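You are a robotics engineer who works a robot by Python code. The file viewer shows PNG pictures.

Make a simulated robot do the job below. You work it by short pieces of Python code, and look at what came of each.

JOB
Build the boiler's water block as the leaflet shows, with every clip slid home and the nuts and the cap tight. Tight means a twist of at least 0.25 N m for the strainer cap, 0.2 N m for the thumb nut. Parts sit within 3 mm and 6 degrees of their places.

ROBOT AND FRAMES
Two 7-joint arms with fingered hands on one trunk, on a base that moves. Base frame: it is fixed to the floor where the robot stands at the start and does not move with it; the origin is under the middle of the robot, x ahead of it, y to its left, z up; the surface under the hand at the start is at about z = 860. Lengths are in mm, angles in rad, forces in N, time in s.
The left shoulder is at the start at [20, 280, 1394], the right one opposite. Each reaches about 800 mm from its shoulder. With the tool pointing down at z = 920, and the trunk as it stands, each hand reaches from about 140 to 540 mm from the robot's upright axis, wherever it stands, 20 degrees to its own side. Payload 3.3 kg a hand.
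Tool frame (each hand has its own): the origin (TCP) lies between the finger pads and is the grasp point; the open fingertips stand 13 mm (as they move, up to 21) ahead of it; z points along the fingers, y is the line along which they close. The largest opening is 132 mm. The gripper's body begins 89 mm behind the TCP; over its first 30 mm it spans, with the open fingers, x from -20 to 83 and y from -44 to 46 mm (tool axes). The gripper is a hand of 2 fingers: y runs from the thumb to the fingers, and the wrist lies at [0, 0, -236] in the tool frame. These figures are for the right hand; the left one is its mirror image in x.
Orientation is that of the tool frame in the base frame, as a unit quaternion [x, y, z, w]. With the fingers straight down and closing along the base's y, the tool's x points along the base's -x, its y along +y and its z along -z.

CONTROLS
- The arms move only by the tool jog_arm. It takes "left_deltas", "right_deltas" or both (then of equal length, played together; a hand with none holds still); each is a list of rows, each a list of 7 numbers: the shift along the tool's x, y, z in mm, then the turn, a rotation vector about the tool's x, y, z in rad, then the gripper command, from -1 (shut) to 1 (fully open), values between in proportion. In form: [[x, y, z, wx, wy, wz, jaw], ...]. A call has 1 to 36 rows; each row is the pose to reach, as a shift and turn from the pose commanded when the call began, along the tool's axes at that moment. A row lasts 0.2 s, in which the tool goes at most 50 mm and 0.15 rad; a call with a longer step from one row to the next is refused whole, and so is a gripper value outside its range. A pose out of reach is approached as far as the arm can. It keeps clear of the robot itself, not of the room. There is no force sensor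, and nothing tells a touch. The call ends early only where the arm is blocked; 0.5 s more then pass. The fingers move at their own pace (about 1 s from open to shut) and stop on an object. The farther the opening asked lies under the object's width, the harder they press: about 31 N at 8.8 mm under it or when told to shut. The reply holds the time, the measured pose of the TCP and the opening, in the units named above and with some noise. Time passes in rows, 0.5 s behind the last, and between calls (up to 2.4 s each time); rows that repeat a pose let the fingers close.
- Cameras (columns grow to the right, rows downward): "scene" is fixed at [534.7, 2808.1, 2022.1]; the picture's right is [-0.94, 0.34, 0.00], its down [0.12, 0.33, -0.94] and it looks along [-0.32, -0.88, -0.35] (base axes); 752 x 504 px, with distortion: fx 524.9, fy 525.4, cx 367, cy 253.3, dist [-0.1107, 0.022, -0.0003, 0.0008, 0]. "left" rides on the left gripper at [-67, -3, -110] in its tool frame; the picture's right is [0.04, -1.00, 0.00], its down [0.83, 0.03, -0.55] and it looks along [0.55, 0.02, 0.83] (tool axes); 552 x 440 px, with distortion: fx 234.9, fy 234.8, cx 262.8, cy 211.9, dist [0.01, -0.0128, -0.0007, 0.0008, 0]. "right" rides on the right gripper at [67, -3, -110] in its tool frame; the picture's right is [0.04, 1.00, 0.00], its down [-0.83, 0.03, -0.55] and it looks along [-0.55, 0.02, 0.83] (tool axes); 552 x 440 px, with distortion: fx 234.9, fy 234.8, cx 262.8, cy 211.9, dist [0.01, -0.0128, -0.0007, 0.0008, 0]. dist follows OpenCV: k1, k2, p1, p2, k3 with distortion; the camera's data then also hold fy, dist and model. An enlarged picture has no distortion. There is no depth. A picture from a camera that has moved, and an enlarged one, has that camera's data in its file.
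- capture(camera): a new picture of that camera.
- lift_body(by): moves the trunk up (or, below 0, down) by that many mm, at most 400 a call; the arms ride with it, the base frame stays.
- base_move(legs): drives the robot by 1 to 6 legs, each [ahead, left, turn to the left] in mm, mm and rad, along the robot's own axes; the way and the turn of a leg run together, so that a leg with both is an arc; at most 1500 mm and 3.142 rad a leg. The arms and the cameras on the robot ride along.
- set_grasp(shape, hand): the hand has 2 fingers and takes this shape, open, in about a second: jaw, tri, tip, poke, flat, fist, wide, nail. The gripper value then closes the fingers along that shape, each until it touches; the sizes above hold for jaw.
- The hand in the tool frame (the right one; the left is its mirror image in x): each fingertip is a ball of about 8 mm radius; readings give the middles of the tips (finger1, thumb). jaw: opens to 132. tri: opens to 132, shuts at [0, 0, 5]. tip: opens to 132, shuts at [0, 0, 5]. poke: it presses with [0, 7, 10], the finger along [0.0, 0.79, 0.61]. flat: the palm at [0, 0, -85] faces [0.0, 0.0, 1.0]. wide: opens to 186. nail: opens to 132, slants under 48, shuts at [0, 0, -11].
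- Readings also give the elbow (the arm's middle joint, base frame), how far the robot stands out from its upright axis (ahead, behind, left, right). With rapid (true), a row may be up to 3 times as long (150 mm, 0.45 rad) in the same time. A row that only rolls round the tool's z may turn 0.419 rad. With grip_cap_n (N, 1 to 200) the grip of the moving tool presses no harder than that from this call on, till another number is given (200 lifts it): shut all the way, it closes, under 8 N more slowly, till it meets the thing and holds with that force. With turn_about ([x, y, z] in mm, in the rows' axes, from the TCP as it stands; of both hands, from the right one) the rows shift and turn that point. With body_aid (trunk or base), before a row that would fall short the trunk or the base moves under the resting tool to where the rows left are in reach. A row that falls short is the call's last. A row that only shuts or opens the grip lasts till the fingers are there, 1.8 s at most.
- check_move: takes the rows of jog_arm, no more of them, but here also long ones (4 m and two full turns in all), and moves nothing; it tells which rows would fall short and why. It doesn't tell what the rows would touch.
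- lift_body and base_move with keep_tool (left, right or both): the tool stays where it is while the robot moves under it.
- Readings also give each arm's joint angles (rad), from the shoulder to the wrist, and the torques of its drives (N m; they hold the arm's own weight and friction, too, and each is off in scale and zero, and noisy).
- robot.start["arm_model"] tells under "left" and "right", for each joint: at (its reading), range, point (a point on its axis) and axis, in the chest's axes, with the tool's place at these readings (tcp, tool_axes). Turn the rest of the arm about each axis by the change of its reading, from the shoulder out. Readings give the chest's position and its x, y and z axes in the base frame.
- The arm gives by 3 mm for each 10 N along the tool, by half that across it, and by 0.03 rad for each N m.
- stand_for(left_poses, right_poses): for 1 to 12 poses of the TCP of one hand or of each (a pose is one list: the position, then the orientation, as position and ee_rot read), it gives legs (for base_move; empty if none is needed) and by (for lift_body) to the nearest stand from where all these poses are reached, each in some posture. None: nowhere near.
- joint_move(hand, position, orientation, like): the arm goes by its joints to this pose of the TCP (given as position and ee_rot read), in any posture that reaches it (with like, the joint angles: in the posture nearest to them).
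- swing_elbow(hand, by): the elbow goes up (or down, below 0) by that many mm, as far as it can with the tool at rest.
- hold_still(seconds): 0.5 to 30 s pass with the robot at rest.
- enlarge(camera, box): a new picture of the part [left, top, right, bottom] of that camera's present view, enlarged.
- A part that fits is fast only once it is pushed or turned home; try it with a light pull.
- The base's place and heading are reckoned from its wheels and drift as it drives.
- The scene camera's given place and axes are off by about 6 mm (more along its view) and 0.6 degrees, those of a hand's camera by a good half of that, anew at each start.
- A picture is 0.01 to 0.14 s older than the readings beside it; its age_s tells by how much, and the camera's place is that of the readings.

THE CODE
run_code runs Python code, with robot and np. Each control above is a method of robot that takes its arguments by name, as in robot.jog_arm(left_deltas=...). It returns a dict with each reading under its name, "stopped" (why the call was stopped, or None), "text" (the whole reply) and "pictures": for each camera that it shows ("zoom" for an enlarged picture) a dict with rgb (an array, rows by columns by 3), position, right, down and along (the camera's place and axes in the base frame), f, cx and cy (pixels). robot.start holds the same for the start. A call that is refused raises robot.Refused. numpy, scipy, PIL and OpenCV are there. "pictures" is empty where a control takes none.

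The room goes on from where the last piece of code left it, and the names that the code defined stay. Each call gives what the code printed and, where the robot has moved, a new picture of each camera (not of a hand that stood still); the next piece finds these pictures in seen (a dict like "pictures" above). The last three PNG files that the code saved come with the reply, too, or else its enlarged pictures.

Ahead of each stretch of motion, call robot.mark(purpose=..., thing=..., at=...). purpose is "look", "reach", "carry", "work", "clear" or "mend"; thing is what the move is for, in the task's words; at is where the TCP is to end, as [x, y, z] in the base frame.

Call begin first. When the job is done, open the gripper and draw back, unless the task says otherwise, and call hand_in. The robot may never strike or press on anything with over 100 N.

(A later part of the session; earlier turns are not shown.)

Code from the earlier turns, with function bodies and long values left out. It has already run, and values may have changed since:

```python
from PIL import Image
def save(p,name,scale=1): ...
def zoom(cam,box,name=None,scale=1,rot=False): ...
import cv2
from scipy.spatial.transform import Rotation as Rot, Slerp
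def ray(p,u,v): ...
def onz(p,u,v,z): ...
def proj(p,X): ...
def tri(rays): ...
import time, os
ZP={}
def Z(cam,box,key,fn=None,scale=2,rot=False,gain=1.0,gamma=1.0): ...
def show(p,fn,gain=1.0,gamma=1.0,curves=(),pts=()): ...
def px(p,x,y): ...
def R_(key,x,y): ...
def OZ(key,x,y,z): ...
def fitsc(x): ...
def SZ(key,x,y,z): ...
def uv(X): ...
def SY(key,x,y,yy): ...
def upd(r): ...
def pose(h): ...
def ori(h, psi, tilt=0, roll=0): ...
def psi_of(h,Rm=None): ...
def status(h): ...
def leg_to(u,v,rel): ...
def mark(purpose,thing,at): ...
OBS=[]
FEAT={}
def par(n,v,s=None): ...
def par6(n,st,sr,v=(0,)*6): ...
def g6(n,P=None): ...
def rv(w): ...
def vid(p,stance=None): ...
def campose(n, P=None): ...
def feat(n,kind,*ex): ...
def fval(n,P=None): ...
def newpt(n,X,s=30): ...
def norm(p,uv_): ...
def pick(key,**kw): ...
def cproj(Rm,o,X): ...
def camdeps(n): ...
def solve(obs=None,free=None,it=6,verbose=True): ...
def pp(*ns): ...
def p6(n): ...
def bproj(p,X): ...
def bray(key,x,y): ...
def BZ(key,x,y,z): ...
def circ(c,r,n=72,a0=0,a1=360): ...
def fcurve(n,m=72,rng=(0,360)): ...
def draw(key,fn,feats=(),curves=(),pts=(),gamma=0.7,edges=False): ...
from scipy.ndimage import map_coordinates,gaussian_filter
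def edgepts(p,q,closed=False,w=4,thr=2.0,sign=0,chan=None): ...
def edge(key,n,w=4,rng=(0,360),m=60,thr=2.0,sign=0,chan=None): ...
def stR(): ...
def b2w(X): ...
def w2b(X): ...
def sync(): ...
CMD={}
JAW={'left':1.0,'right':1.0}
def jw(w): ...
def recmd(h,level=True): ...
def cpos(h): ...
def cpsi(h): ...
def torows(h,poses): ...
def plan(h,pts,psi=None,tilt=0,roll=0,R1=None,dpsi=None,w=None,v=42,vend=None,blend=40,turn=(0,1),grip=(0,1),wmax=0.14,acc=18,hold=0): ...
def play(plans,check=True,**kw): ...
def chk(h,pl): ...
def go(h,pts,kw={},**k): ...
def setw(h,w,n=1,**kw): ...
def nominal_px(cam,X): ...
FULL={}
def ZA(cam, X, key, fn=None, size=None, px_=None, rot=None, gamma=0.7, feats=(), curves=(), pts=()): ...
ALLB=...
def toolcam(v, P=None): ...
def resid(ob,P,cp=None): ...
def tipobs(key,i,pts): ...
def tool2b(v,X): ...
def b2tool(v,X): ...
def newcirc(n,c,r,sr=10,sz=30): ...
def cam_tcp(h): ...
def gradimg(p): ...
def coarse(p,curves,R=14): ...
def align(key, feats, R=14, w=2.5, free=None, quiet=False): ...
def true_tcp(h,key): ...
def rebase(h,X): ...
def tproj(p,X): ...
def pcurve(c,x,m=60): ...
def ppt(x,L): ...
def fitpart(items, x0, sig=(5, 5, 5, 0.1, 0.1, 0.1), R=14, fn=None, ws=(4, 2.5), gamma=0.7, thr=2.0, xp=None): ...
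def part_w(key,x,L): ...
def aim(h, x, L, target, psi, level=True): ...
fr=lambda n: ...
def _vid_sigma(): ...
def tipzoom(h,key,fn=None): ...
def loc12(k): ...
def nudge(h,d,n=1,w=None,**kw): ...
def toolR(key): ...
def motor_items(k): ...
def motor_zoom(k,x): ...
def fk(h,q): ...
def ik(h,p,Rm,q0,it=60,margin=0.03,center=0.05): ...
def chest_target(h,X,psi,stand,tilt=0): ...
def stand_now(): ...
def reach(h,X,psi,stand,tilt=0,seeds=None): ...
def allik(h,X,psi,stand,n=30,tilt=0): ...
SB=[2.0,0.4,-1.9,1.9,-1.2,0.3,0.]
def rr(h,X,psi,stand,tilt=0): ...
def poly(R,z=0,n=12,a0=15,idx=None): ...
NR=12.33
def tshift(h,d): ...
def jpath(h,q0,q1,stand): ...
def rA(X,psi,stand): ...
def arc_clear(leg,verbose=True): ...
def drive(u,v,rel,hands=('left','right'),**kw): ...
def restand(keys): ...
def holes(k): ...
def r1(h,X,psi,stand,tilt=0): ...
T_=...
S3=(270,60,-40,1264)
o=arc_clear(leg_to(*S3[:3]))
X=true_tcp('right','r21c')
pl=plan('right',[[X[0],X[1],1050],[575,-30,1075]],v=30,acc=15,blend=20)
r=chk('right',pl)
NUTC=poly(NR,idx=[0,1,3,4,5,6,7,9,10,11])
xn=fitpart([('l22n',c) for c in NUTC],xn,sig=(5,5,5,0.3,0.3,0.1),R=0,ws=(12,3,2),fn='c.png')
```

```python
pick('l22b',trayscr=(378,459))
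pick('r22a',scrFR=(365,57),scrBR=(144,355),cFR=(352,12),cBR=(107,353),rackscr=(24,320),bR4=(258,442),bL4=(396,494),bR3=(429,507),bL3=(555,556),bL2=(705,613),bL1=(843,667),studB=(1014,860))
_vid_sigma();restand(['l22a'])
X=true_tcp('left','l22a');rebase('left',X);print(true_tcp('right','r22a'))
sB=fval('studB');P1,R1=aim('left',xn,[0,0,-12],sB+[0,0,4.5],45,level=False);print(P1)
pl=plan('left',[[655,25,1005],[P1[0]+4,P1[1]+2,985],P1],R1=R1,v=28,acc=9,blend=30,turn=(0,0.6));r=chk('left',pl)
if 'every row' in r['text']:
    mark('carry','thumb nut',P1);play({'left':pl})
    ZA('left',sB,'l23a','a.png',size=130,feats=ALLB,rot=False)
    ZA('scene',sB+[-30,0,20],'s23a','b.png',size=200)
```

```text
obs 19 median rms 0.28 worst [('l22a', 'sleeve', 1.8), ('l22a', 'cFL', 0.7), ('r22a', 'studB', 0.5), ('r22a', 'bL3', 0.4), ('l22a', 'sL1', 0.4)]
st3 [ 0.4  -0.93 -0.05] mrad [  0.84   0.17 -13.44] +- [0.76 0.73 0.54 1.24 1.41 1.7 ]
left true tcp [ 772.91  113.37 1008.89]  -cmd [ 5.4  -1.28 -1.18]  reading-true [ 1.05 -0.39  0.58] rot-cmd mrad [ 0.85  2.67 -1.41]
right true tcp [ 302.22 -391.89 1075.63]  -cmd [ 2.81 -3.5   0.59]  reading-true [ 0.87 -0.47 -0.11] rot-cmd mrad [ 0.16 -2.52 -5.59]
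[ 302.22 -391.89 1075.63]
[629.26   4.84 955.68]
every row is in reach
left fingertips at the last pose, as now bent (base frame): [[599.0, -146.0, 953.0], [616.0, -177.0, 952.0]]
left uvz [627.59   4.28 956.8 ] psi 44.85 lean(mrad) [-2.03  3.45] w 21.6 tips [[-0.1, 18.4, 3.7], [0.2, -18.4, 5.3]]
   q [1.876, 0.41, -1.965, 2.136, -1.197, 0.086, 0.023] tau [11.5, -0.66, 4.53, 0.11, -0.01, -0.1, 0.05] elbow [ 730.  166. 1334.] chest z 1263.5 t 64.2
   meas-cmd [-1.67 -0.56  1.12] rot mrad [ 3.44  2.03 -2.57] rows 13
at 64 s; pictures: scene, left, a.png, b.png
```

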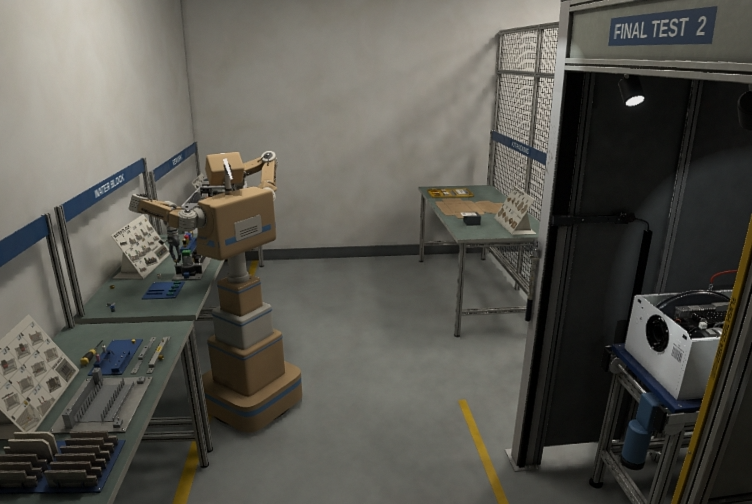

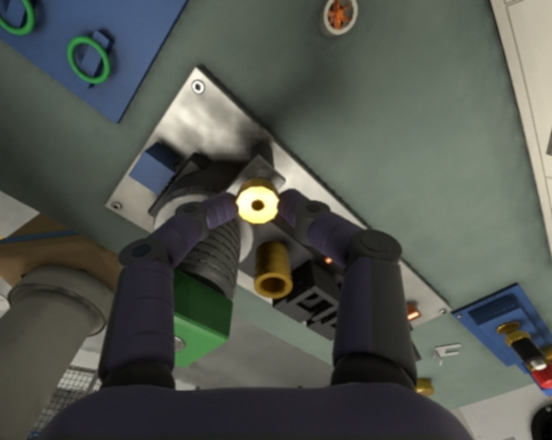

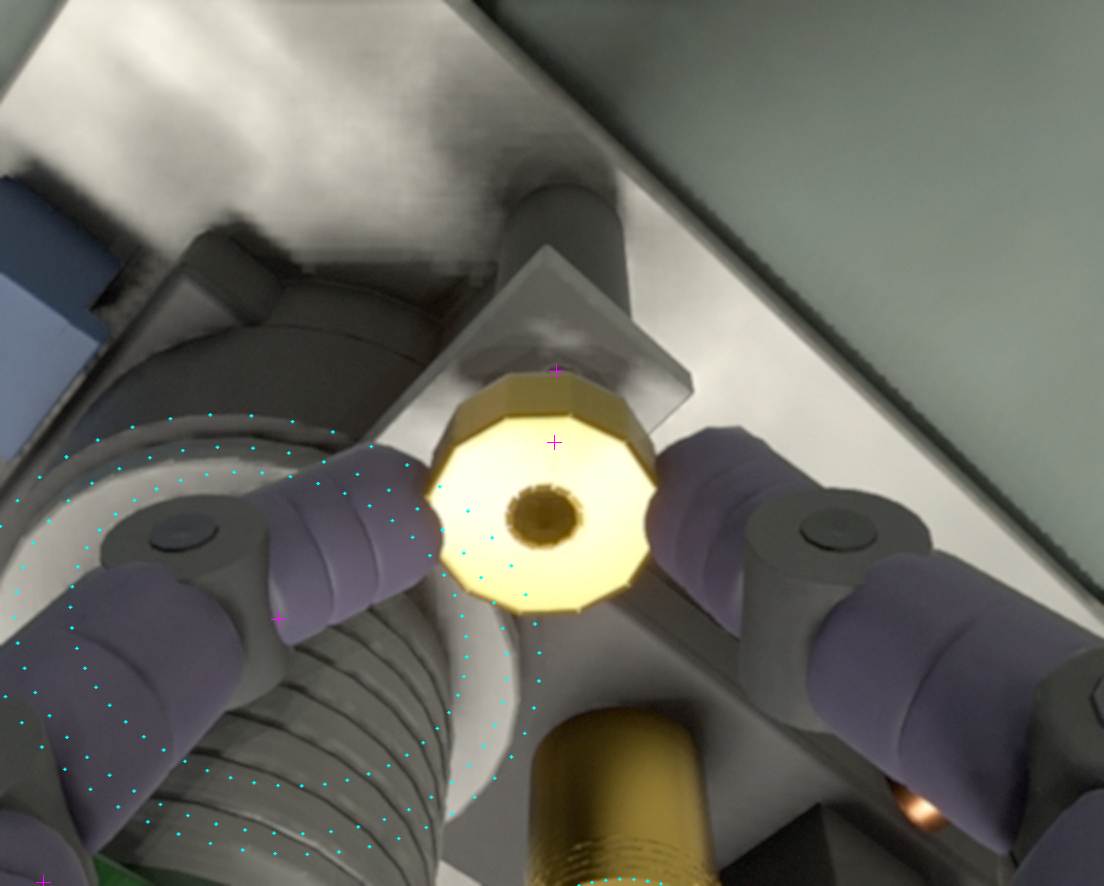

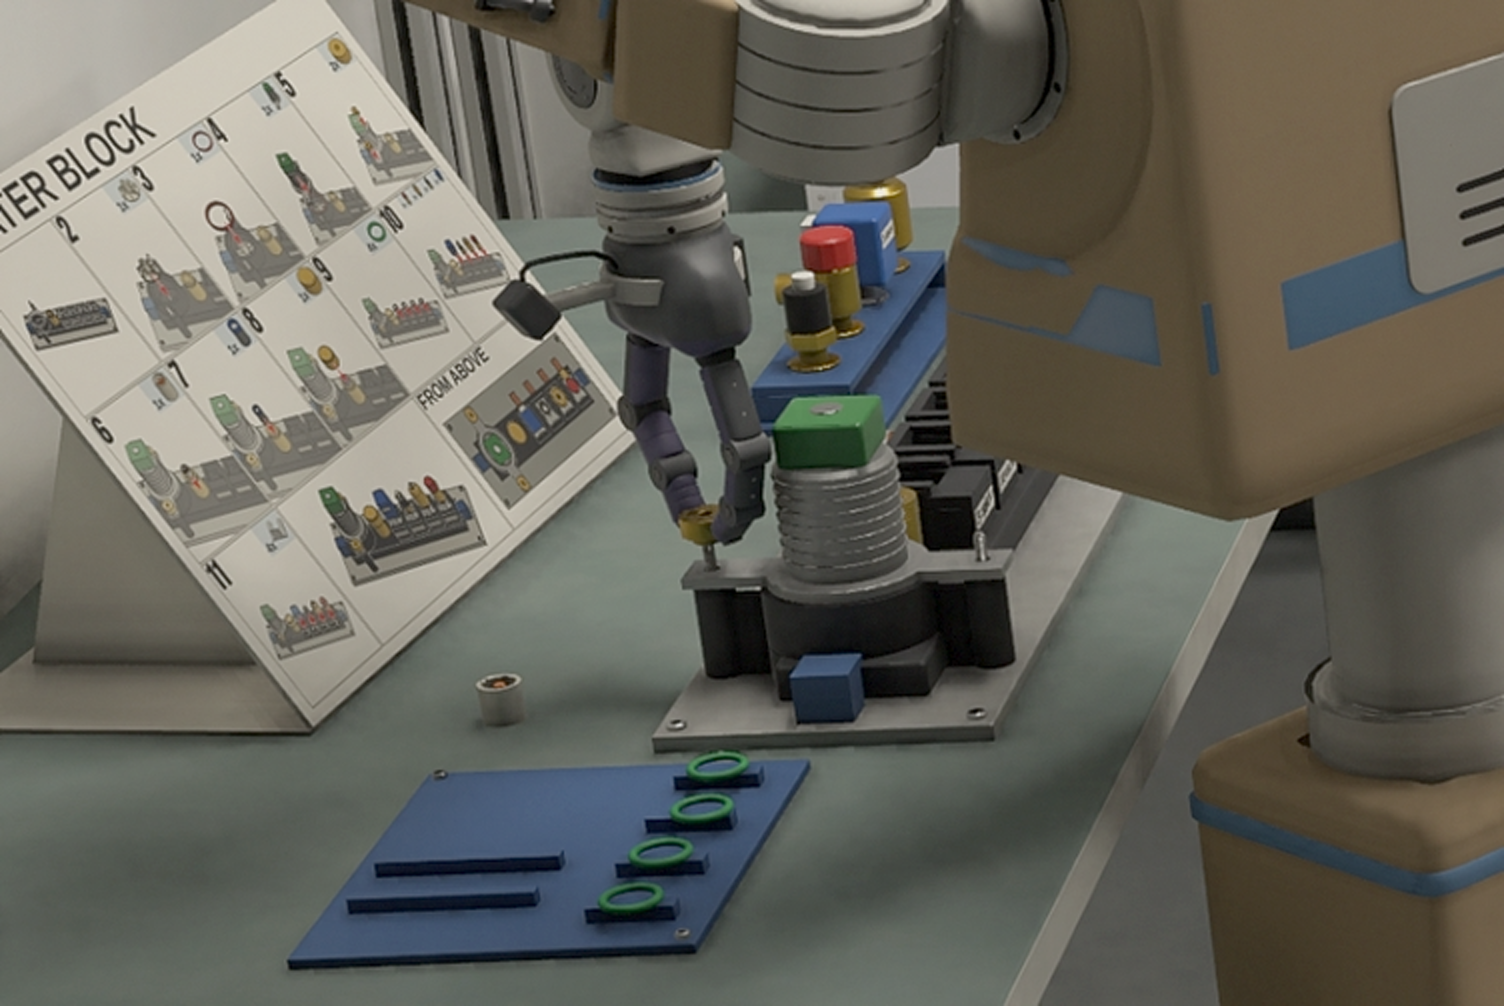

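```python
par('scR',2.3,1)
for n in('BL','FL','BR','FR'): feat('sc'+n,'circ','564%sscU'%('+' if n[0]=='B' else '-'),'scV0' if n[1]=='L' else 'scV1','scZ','scR')
def grid(keys,fn,feats=(),curves=(),gamma=0.7,pts=()):
    ims=[]
    for k in keys:
        draw(k,'/tmp/t.png',feats=feats,curves=curves,gamma=gamma,pts=pts);a=np.array(Image.open('/tmp/t.png'));ims.append(cv2.resize(a,(690,554),interpolation=cv2.INTER_AREA))
    while len(ims)%2: ims.append(np.zeros_like(ims[0]))
    Image.fromarray(np.vstack([np.hstack(ims[i:i+2]) for i in range(0,len(ims),2)])).save(fn)
def locate(h,k,feats,R=22,fn=None,extra=(),size=45):
    keys=[]
    for i,f in enumerate(feats):
        n=f if isinstance(f,str) else f[0];fv=fval(n);c=fv[:3] if FEAT[n][0]!='line' else (fv[:3]+fv[3:6])/2
        ZA(h,c,f'{k}_{n}',size=max(size,3.2*fv[3]) if FEAT[n][0]=='circ' else 80,rot=False);keys.append(f'{k}_{n}')
        align(keys[-1],[f],R=R if i==0 else 9,quiet=True)
    v=vid(ZP[keys[0]])
    for f,key in zip(feats,keys): edge(key,f if isinstance(f,str) else f[0],w=2.5,rng=(0,360) if isinstance(f,str) else f[1])
    solve([o for o in OBS if o['v']==v],lambda n:n.startswith(v+'_'));p6(v)
    if fn: grid(keys+list(extra),fn,feats=[f if isinstance(f,str) else f[0] for f in feats])
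    return true_tcp(h,keys[0])
# learn the screw radius from earlier close views
for k,n in(('l6b','scBL'),('l3b','scBL'),('l11e','scBL'),('l11e','scFL'),('l2c','scFR'),('r1a','scFR'),('r1a','scBR'),('l1c','scBR'),('l1c','scFR'),('r0a','scBR')): edge(k,n,w=2.5)
solve([o for o in OBS if o['f'] in('scBL','scFL','scBR','scFR')],lambda n:n=='scR');pp('scR')
ZA('left',tool2b(vid(ZP['l23a']),xn[:3])[0],'l23n',size=45,rot=False)
X=locate('left','l23',['slO','scBL','scFL','scBR'],fn='b.png')
xn=fitpart([('l23n',c) for c in NUTC],xn,sig=(5,5,5,0.3,0.3,0.1),R=0,ws=(8,3,2),fn='a.png')
part_w('l23n',xn,[0,0,-12]);print(fval('studB'))
v=vid(ZP['l23n'])
ZA('scene',sB,'s23b',size=10);p=ZP['s23b'];p['scale']=6
draw('s23b','/tmp/t.png',curves=[tool2b(v,ppt(xn,circ([0,0,0],13,24))),circ(sB,3,8)]);a=np.array(Image.open('/tmp/t.png'));h_,w_=a.shape[:2];Image.fromarray(a[h_//2-400:h_//2+400,w_//2-500:w_//2+500]).save('c.png')
```

```text
obs 10 median rms 1.64 worst [('r0a', 'scBR', 2.4), ('r1a', 'scFR', 2.4), ('l1c', 'scBR', 2.1), ('l6b', 'scBL', 1.5), ('l3b', 'scBL', 1.4)]
scR=2.11(0.02)
obs 4 median rms 2.21 worst [('l23_scBL', 'scBL', 1.3), ('l23_slO', 'slO', 1.1), ('l23_scBR', 'scBR', 1.1), ('l23_scFL', 'scFL', 1.1)]
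v32 [-0.13  1.17  0.39] mrad [-4.42 -0.75  3.05] +- [0.06 0.04 0.07 0.18 0.73 0.18]
left true tcp [628.04   6.25 956.67]  -cmd [-1.22  1.41  0.99]  reading-true [-0.44 -1.98  0.13] rot-cmd mrad [-2.43 -0.88  2.51]
part in tool [-0.43 -0.31  3.18] deg [-0.16  1.28  0.09] med res 0.1 [20, 20, 1, 20, 20, 20, 18, 20, 20, 20]
point [628.36   6.15 941.5 ] axis lean deg (u,v) [0.98 0.88] x-dir 45.05
[630.02   5.   936.87]
at 64 s; pictures: b.png, a.png, c.png
```

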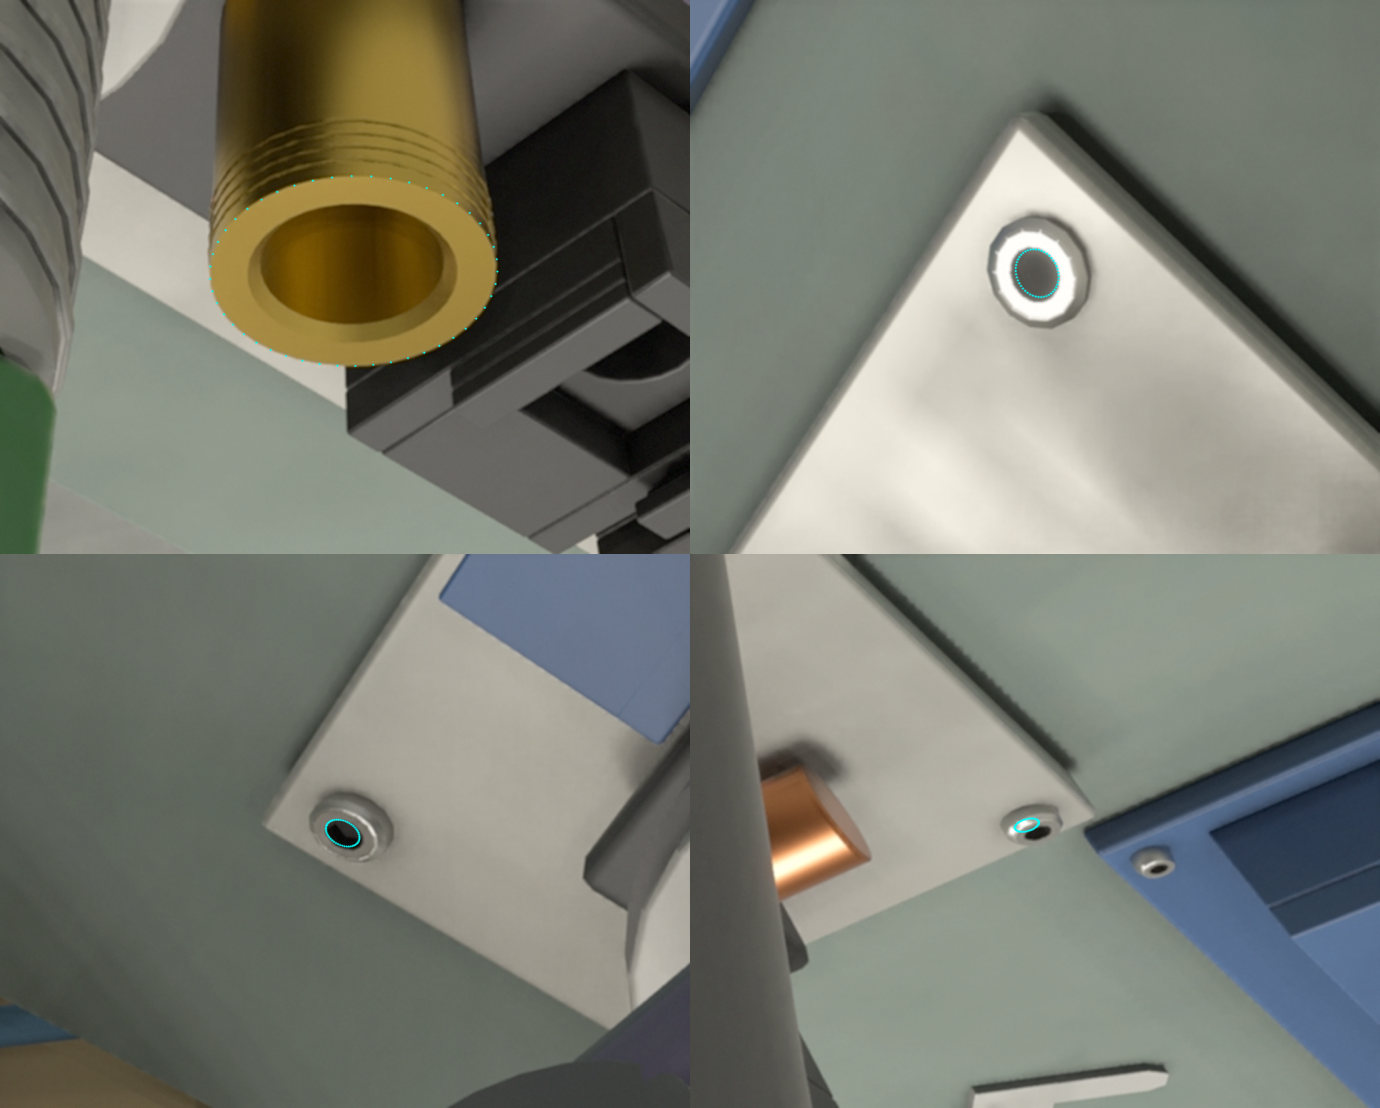

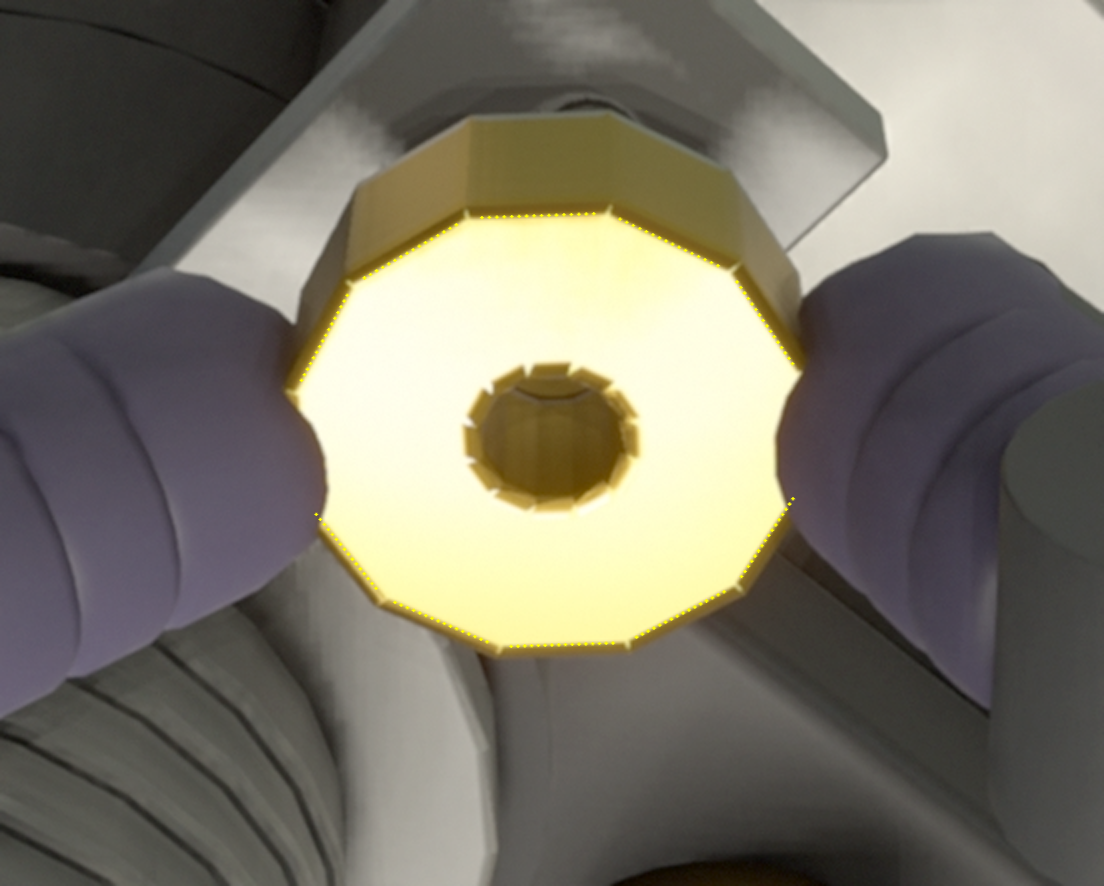

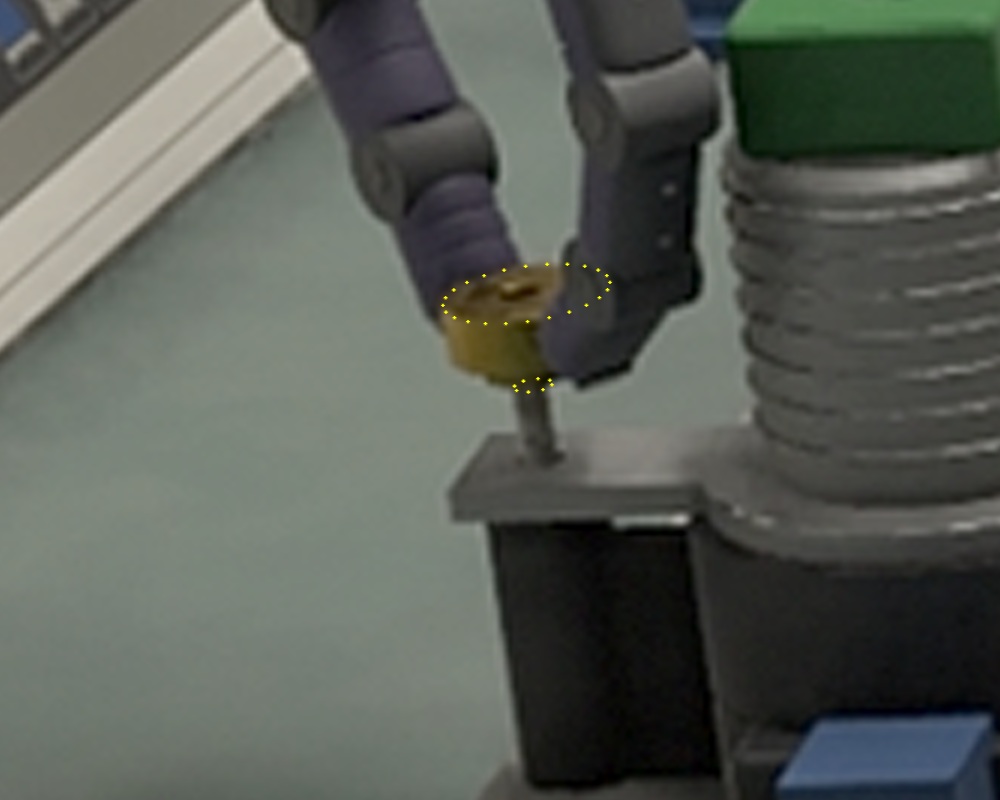

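```python
def blob(key,n,R=12,r_mm=2.0):
    p=ZP[key];c=bproj(p,fval(n))[0];q=bproj(p,circ(fval(n),r_mm,24))-c
    g=gaussian_filter(np.asarray(p['rgb']).astype(np.float32).mean(2),0.8);h,w=g.shape
    best=None;ins=np.vstack([q*0.35,q*0.7]);out=q*1.35
    for step,Rr in((1,R),(0.2,1)):
        c0=c if best is None else best[1]
        for dx in np.arange(-Rr,Rr+.01,step):
            for dy in np.arange(-Rr,Rr+.01,step):
                a=c0+[dx,dy]
                if step==1:
                    I=map_coordinates(g,(ins+a).T[::-1],order=1);O=map_coordinates(g,(out+a).T[::-1],order=1);s=np.log(O+10).mean()-np.log(I+10).mean()+0.5*(np.log(O+10).min()-np.log(I+10).max())
                else:
                    I=map_coordinates(g,(q*0.85+a).T[::-1],order=1);O=map_coordinates(g,(q*1.15+a).T[::-1],order=1);s=np.log(O+10).mean()-np.log(I+10).mean()+10
                if best is None or s>best[0]: best=(s,a)
    OBS[:]=[o for o in OBS if not(o['key']==key and o['f']==n)]
    OBS.append(dict(key=key,v=vid(p),f=n,xy=norm(p,best[1]),s=0.8/p['f']))
def locate(h,k,feats,R=22,fn=None,extra=(),size=45,stand=False):
    keys=[]
    for i,f in enumerate(feats):
        n=f if isinstance(f,str) else f[0];fv=fval(n);kind=FEAT[n][0];c=fv[:3] if kind!='line' else (fv[:3]+fv[3:6])/2
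        ZA(h,c,f'{k}_{n}',size=max(size,3.2*fv[3]) if kind=='circ' else 80 if kind=='line' else size,rot=False);keys.append(f'{k}_{n}');v=vid(ZP[keys[0]])
        if kind=='pt':
            _vid_sigma();blob(keys[-1],n,R=R if i==0 else 12,r_mm=2.0 if n.startswith('scr') else 1.4);solve([o for o in OBS if o['v']==v],lambda n:n.startswith(v+'_'),verbose=False)
        else: align(keys[-1],[f],R=R if i==0 else 9,quiet=True)
    for f,key in zip(feats,keys):
        n=f if isinstance(f,str) else f[0]
        if FEAT[n][0]!='pt': edge(key,n,w=2.5,rng=(0,360) if isinstance(f,str) else f[1])
    solve([o for o in OBS if o['v']==v],lambda n:n.startswith(v+'_'));p6(v)
    if fn: grid(keys+list(extra),fn,feats=[f if isinstance(f,str) else f[0] for f in feats])
    return true_tcp(h,keys[0])
OBS[:]=[o for o in OBS if o['f'] not in('scBL','scFL','scBR','scFR')]
for n in('BL','FL','BR'): blob('l23_sc'+n,'scr'+n)
for k,n in(('l6b','scrBL'),('l3b','scrBL'),('l4b','scrBL'),('l11e','scrBL'),('l11e','scrFL'),('l2c','scrFR'),('r1a','scrFR'),('r1a','scrBR'),('l1c','scrBR'),('l1c','scrFR'),('r0a','scrBR')): blob(k,n,R=5)
t0=time.time();solve(it=5);print(time.time()-t0);sync();p6('camleft');p6('camright');p6('st3');pp('hoZ','studZ','slZ','scZ','scU','scV0','scV1','slV','sd');p6(vid(ZP['l23n']))
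xn=fitpart([('l23n',c) for c in NUTC],xn,sig=(5,5,5,0.3,0.3,0.1),R=0,ws=(8,3,2))
part_w('l23n',xn,[0,0,-12]);print(fval('studB'));true_tcp('left','l23n')
grid(['l23_scBL','l23_scFL','l23_scBR','l23_slO'],'a.png',feats=['scrBL','scrFL','scrBR','slO','rackscr'])
```

```text
obs 331 median rms 0.57 worst [('r14h', 'mhFc', 2.1), ('l9d', 'scrFL', 2.1), ('l1a', 'pcB', 1.9), ('r21h', 'studF', 1.9), ('r1c', 'mtc', 1.9)]
2.3298981189727783
camleft [ 3.25 -3.25 -3.84] mrad [ 3.34  1.24 -1.61] +- [0.25 0.25 0.6  1.   0.98 1.01]
camright [ 2.29 -0.13  1.87] mrad [-8.4  -0.58  3.7 ] +- [0.37 0.38 0.68 1.14 1.14 1.21]
st3 [ 0.27 -0.74  0.01] mrad [  0.83   0.37 -13.76] +- [0.63 0.61 0.49 1.13 1.27 1.59]
hoZ=917.01(0.55)  studZ=937.11(0.56)  slZ=929.58(0.55)  scZ=870.34(0.56)  scU=72.07(0.09)  scV0=75.16(0.12)  scV1=-334.73(0.32)  slV=-70.02(0.08)  sd=66.00(0.06)
v32 [-0.02  0.41  0.24] mrad [-0.12  0.22  0.11] +- [0.61 0.61 0.51 1.27 1.56 1.39]
part in tool [-0.47 -0.32  3.15] deg [-0.19  1.26  0.11] med res 0.1 [20, 20, 1, 20, 20, 20, 18, 20, 20, 20]
point [628.55   5.73 941.43] axis lean deg (u,v) [1.12 0.62] x-dir 44.89
[630.     5.   937.11]
left true tcp [628.22   5.75 956.57]  -cmd [-0.91  0.7   0.85]  reading-true [-0.76 -1.27  0.28] rot-cmd mrad [ 1.43  1.23 -0.42]
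at 64 s; pictures: t.png, a.png
```

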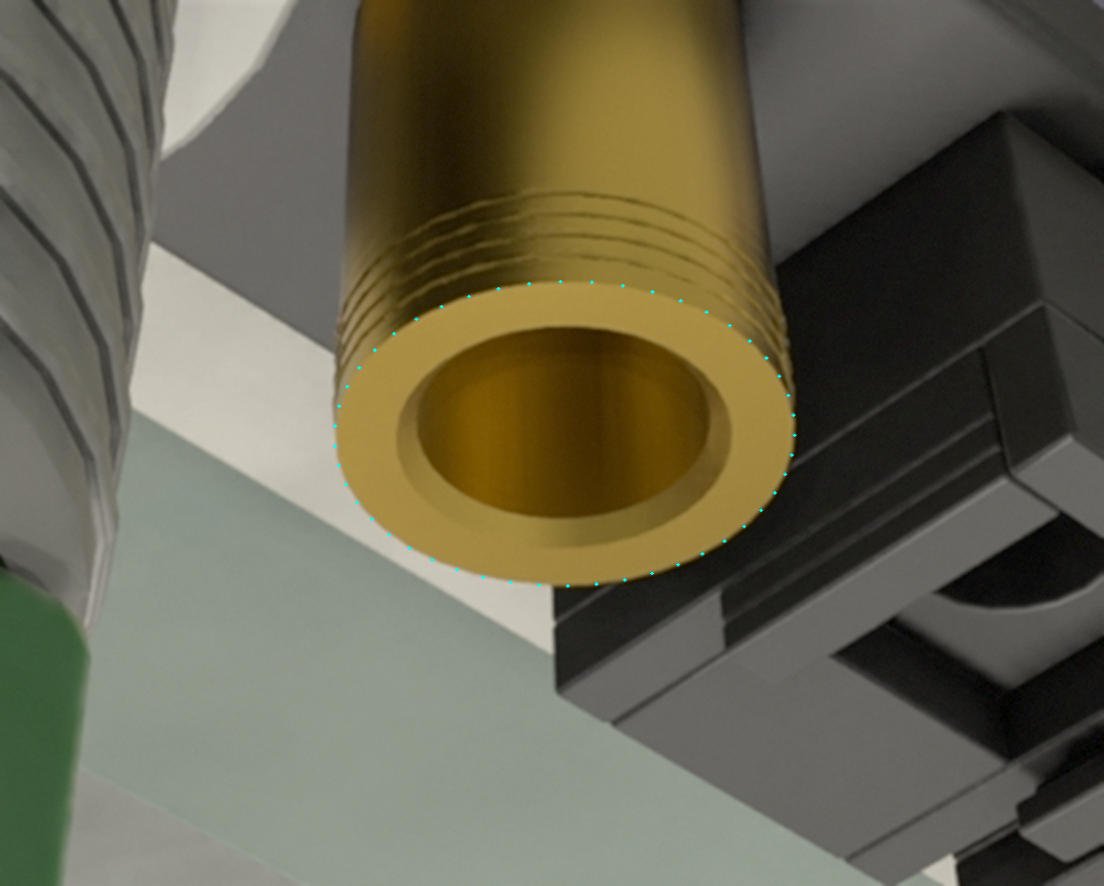

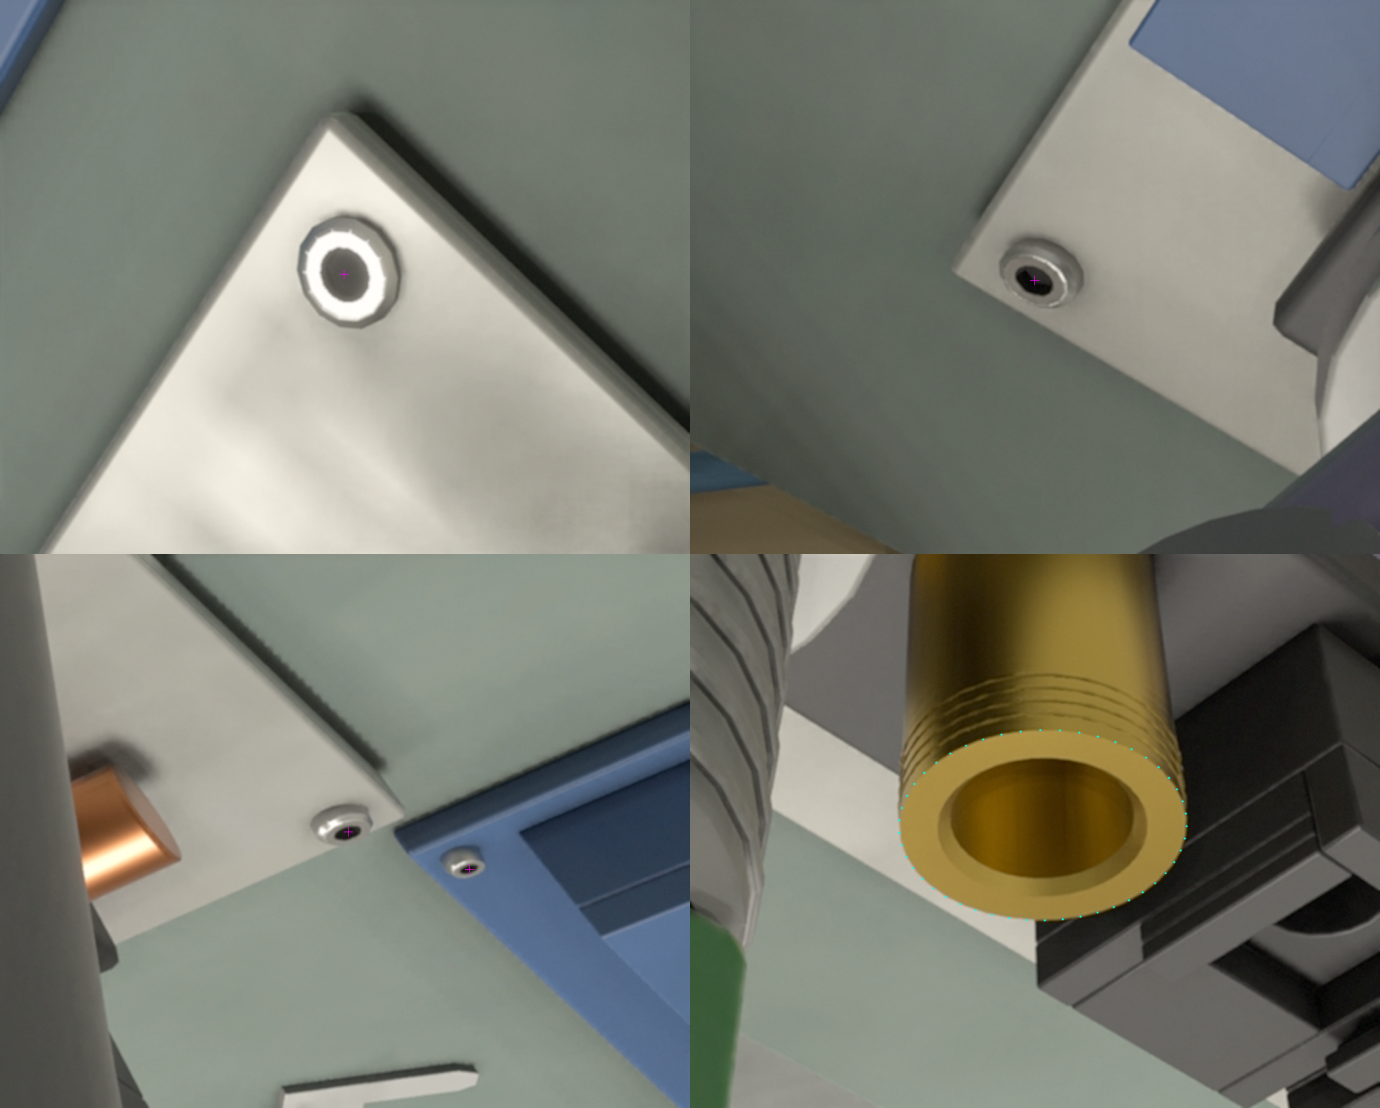

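```python
_draw0=draw
def grid(keys,fn,feats=(),curves=(),gamma=0.7,pts=()):
    ims=[]
    for k in keys:
        draw(k,'/tmp/t.bmp',feats=feats,curves=curves,gamma=gamma,pts=pts);a=np.array(Image.open('/tmp/t.bmp'));ims.append(cv2.resize(a,(690,554),interpolation=cv2.INTER_AREA))
    while len(ims)%2: ims.append(np.zeros_like(ims[0]))
    Image.fromarray(np.vstack([np.hstack(ims[i:i+2]) for i in range(0,len(ims),2)])).save(fn)
X=true_tcp('left','l23n');rebase('left',X);a=X+[1.3,-0.85,0]
mark('carry','thumb nut',a+[0,0,-8.3])
go('left',[a+[0,0,-2],a+[0,0,-8.3]],v=2.5,acc=2,blend=1)
def nutlook(k,feats=['slO','scrBL','scrFL'],x0=None,fn='a.png'):
    X=locate('left',k,feats)
    x0=xn if x0 is None else x0
    ZA('left',tool2b(vid(FULL['left'][1]),x0[:3])[0],k+'n',size=55,rot=False)
    x=fitpart([(k+'n',c) for c in NUTC],x0,sig=(5,5,5,0.3,0.3,0.3),R=0,ws=(10,3,2),fn=fn);part_w(k+'n',x,[0,0,0]);return x
xn=nutlook('l24')
```

```text
left true tcp [628.22   5.75 956.57]  -cmd [-0.91  0.7   0.85]  reading-true [-0.76 -1.27  0.28] rot-cmd mrad [ 1.43  1.23 -0.42]
left uvz [629.41   2.76 949.55] psi 44.87 lean(mrad) [-2.74  0.71] w 21.6 tips [[-0.1, 18.4, 3.7], [0.2, -18.4, 5.3]]
   q [1.855, 0.407, -1.976, 2.122, -1.19, 0.063, 0.01] tau [11.15, 0.27, 4.56, 0.19, -0.03, -0.02, -0.02] elbow [ 730.  162. 1330.] chest z 1263.5 t 65.6
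   meas-cmd [-0.11 -2.14  1.27] rot mrad [ 0.71  2.74 -2.57] rows 5
obs 3 median rms 0.68 worst [('l24_slO', 'slO', 0.8), ('l24_scrFL', 'scrFL', 0.6), ('l24_scrBL', 'scrBL', 0.4)]
v34 [0.66 0.66 1.11] mrad [-1.22  0.19  0.66] +- [0.1  0.11 0.11 0.99 1.29 0.7 ]
left true tcp [629.32   4.64 948.52]  -cmd [-0.2  -0.26  0.25]  reading-true [ 0.09 -1.88  1.03] rot-cmd mrad [-1.02  1.26 -1.55]
part in tool [-0.45 -0.31  3.16] deg [-0.2   0.26  0.15] med res 0.09 [20, 20, 0, 20, 20, 20, 18, 20, 20, 20]
point [629.85   4.73 945.36] axis lean deg (u,v) [0.42 0.05] x-dir 44.79
at 66 s; pictures: scene, left, a.png
```

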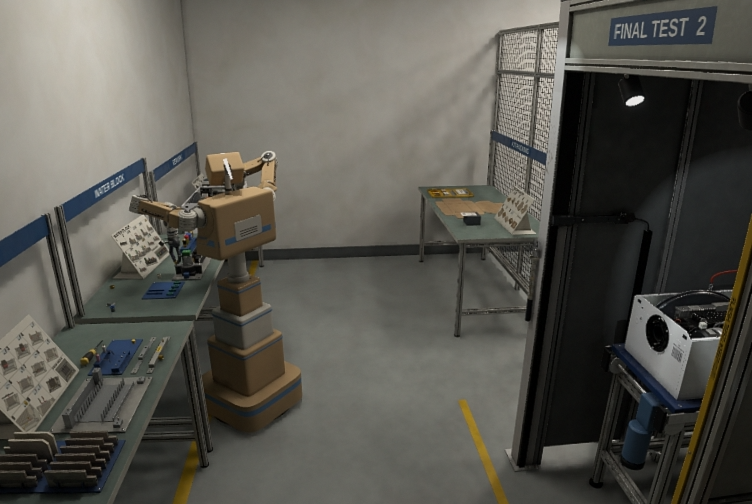

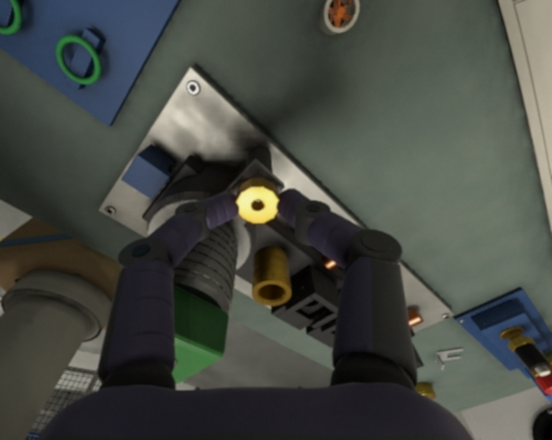

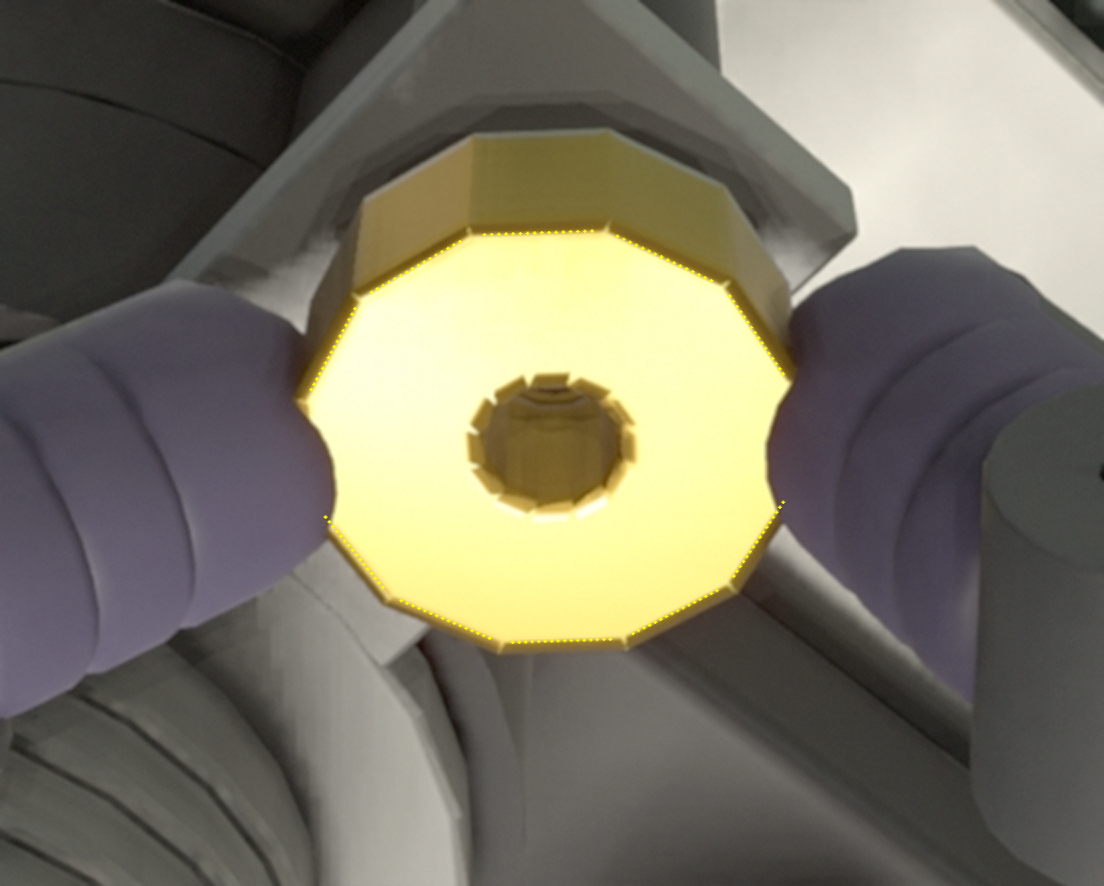

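```python
c=cpos('left');mark('work','thumb nut',c+[0.1,0.2,-5])
go('left',[c+[0.1,0.2,-5]],v=2,acc=2)
xn=nutlook('l25')
```

```text
left uvz [628.8    3.42 945.55] psi 44.87 lean(mrad) [-3.75  2.43] w 21.6 tips [[-0.1, 18.4, 3.7], [0.2, -18.4, 5.3]]
   q [1.845, 0.403, -1.979, 2.115, -1.187, 0.052, 0.005] tau [11.63, -0.15, 4.75, 0.47, 0.25, 0.04, 0.03] elbow [ 734.  161. 1326.] chest z 1263.5 t 66.4
   meas-cmd [-0.82 -1.68  2.27] rot mrad [ 2.43  3.76 -2.57] rows 4
obs 3 median rms 0.78 worst [('l25_slO', 'slO', 0.8), ('l25_scrFL', 'scrFL', 0.8), ('l25_scrBL', 'scrBL', 0.4)]
v35 [0.66 0.81 1.03] mrad [-0.59  0.09  0.55] +- [0.1  0.11 0.1  0.97 1.28 0.69]
left true tcp [629.57   4.87 944.39]  -cmd [-0.05 -0.23  1.12]  reading-true [-0.77 -1.44  1.15] rot-cmd mrad [-0.54  2.26 -1.44]
part in tool [-0.72 -0.38  2.79] deg [0.46 0.07 0.13] med res 0.11 [20, 20, 2, 20, 20, 20, 18, 20, 20, 20]
point [630.35   5.11 941.6 ] axis lean deg (u,v) [-0.12  0.37] x-dir 44.81
at 66 s; pictures: scene, left, a.png
```

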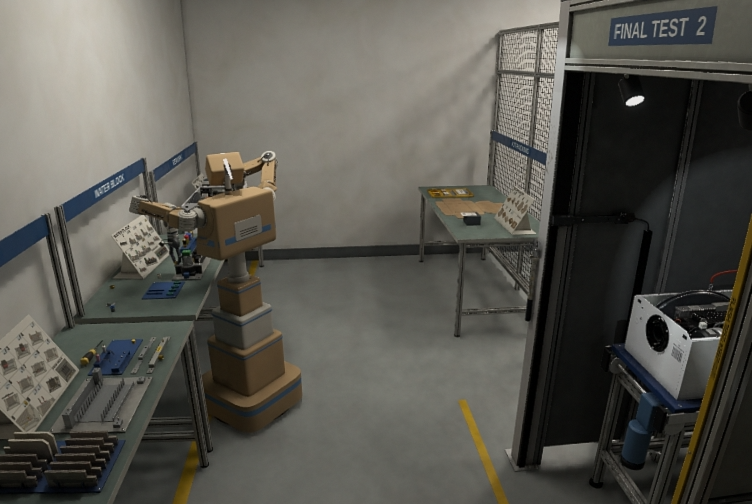

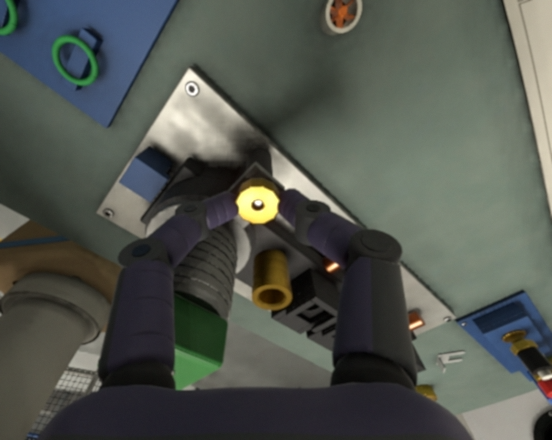

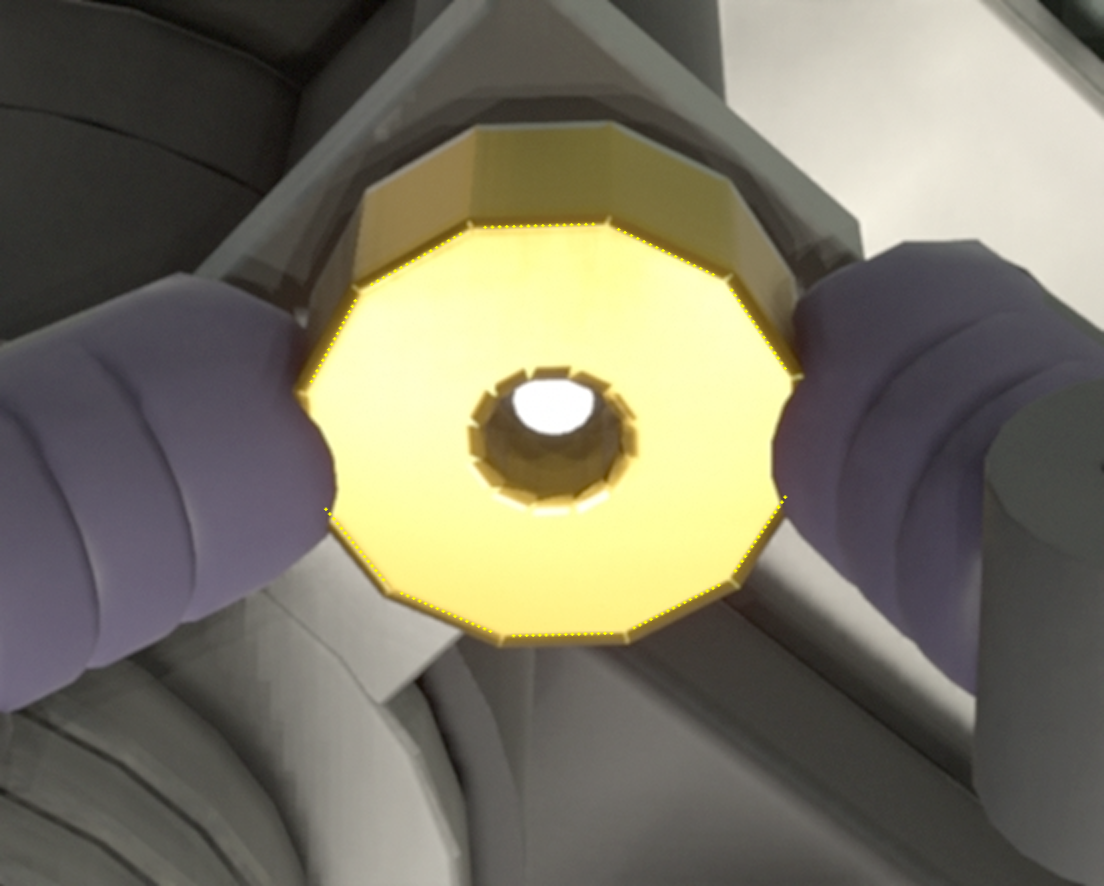

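```python
def stroke(h,dpsi,dz=0,off=(0,0),step=0.14,g=None,dxy=(0,0)):
    p0,R0=CMD[h];o=np.array([off[0],off[1],0.]);ctr=p0+R0.apply(o);n=int(np.ceil(abs(np.radians(dpsi))/step))+1;out=[]
    w=np.r_[0.5,np.ones(n-2),0.5] if n>2 else np.ones(n);f=np.cumsum(w)/w.sum();d=stR()[0].T@np.array([dxy[0],dxy[1],dz])
    for s in f:
        Rm=Rot.from_rotvec([0,0,np.radians(dpsi)*s])*R0;out.append((ctr-Rm.apply(o)+d*s,Rm,JAW[h] if g is None else g))
    return out
mark('work','thumb nut',cpos('left')+[0,0,-1])
play({'left':stroke('left',-90,-0.8,(-0.5,-0.35))},grip_cap_n=18)
ZA('left',sB,'l26a','b.png',size=300,feats=ALLB,rot=False)
ZA('left',tool2b(vid(FULL['left'][1]),xn[:3])[0],'l26n',size=55,rot=False)
xn=fitpart([('l26n',c) for c in NUTC],xn,sig=(5,5,5,0.3,0.3,0.3),R=0,ws=(10,3,2),fn='a.png')
```

```text
left uvz [628.99   4.93 943.65] psi 314.71 lean(mrad) [-3.37  2.95] w 20.6 tips [[-0.4, 17.4, 5.3], [0.4, -17.1, 4.7]]
   q [1.902, 0.372, -2.082, 2.114, -1.087, 0.066, -1.562] tau [11.31, -0.53, 4.82, -1.36, 0.36, -0.73, -0.01] elbow [ 729.  157. 1338.] chest z 1267.1 t 69.6
   meas-cmd [-1.12 -0.87  1.18] rot mrad [ 2.93  3.38 -5.37] rows 13
part in tool [-6.57 -0.28 -8.8 ] deg [-4.65 -7.81  0.76] med res 0.49 [19, 16, 0, 16, 20, 20, 13, 4, 19, 20]
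at 70 s; pictures: scene, left, b.png, a.png
```

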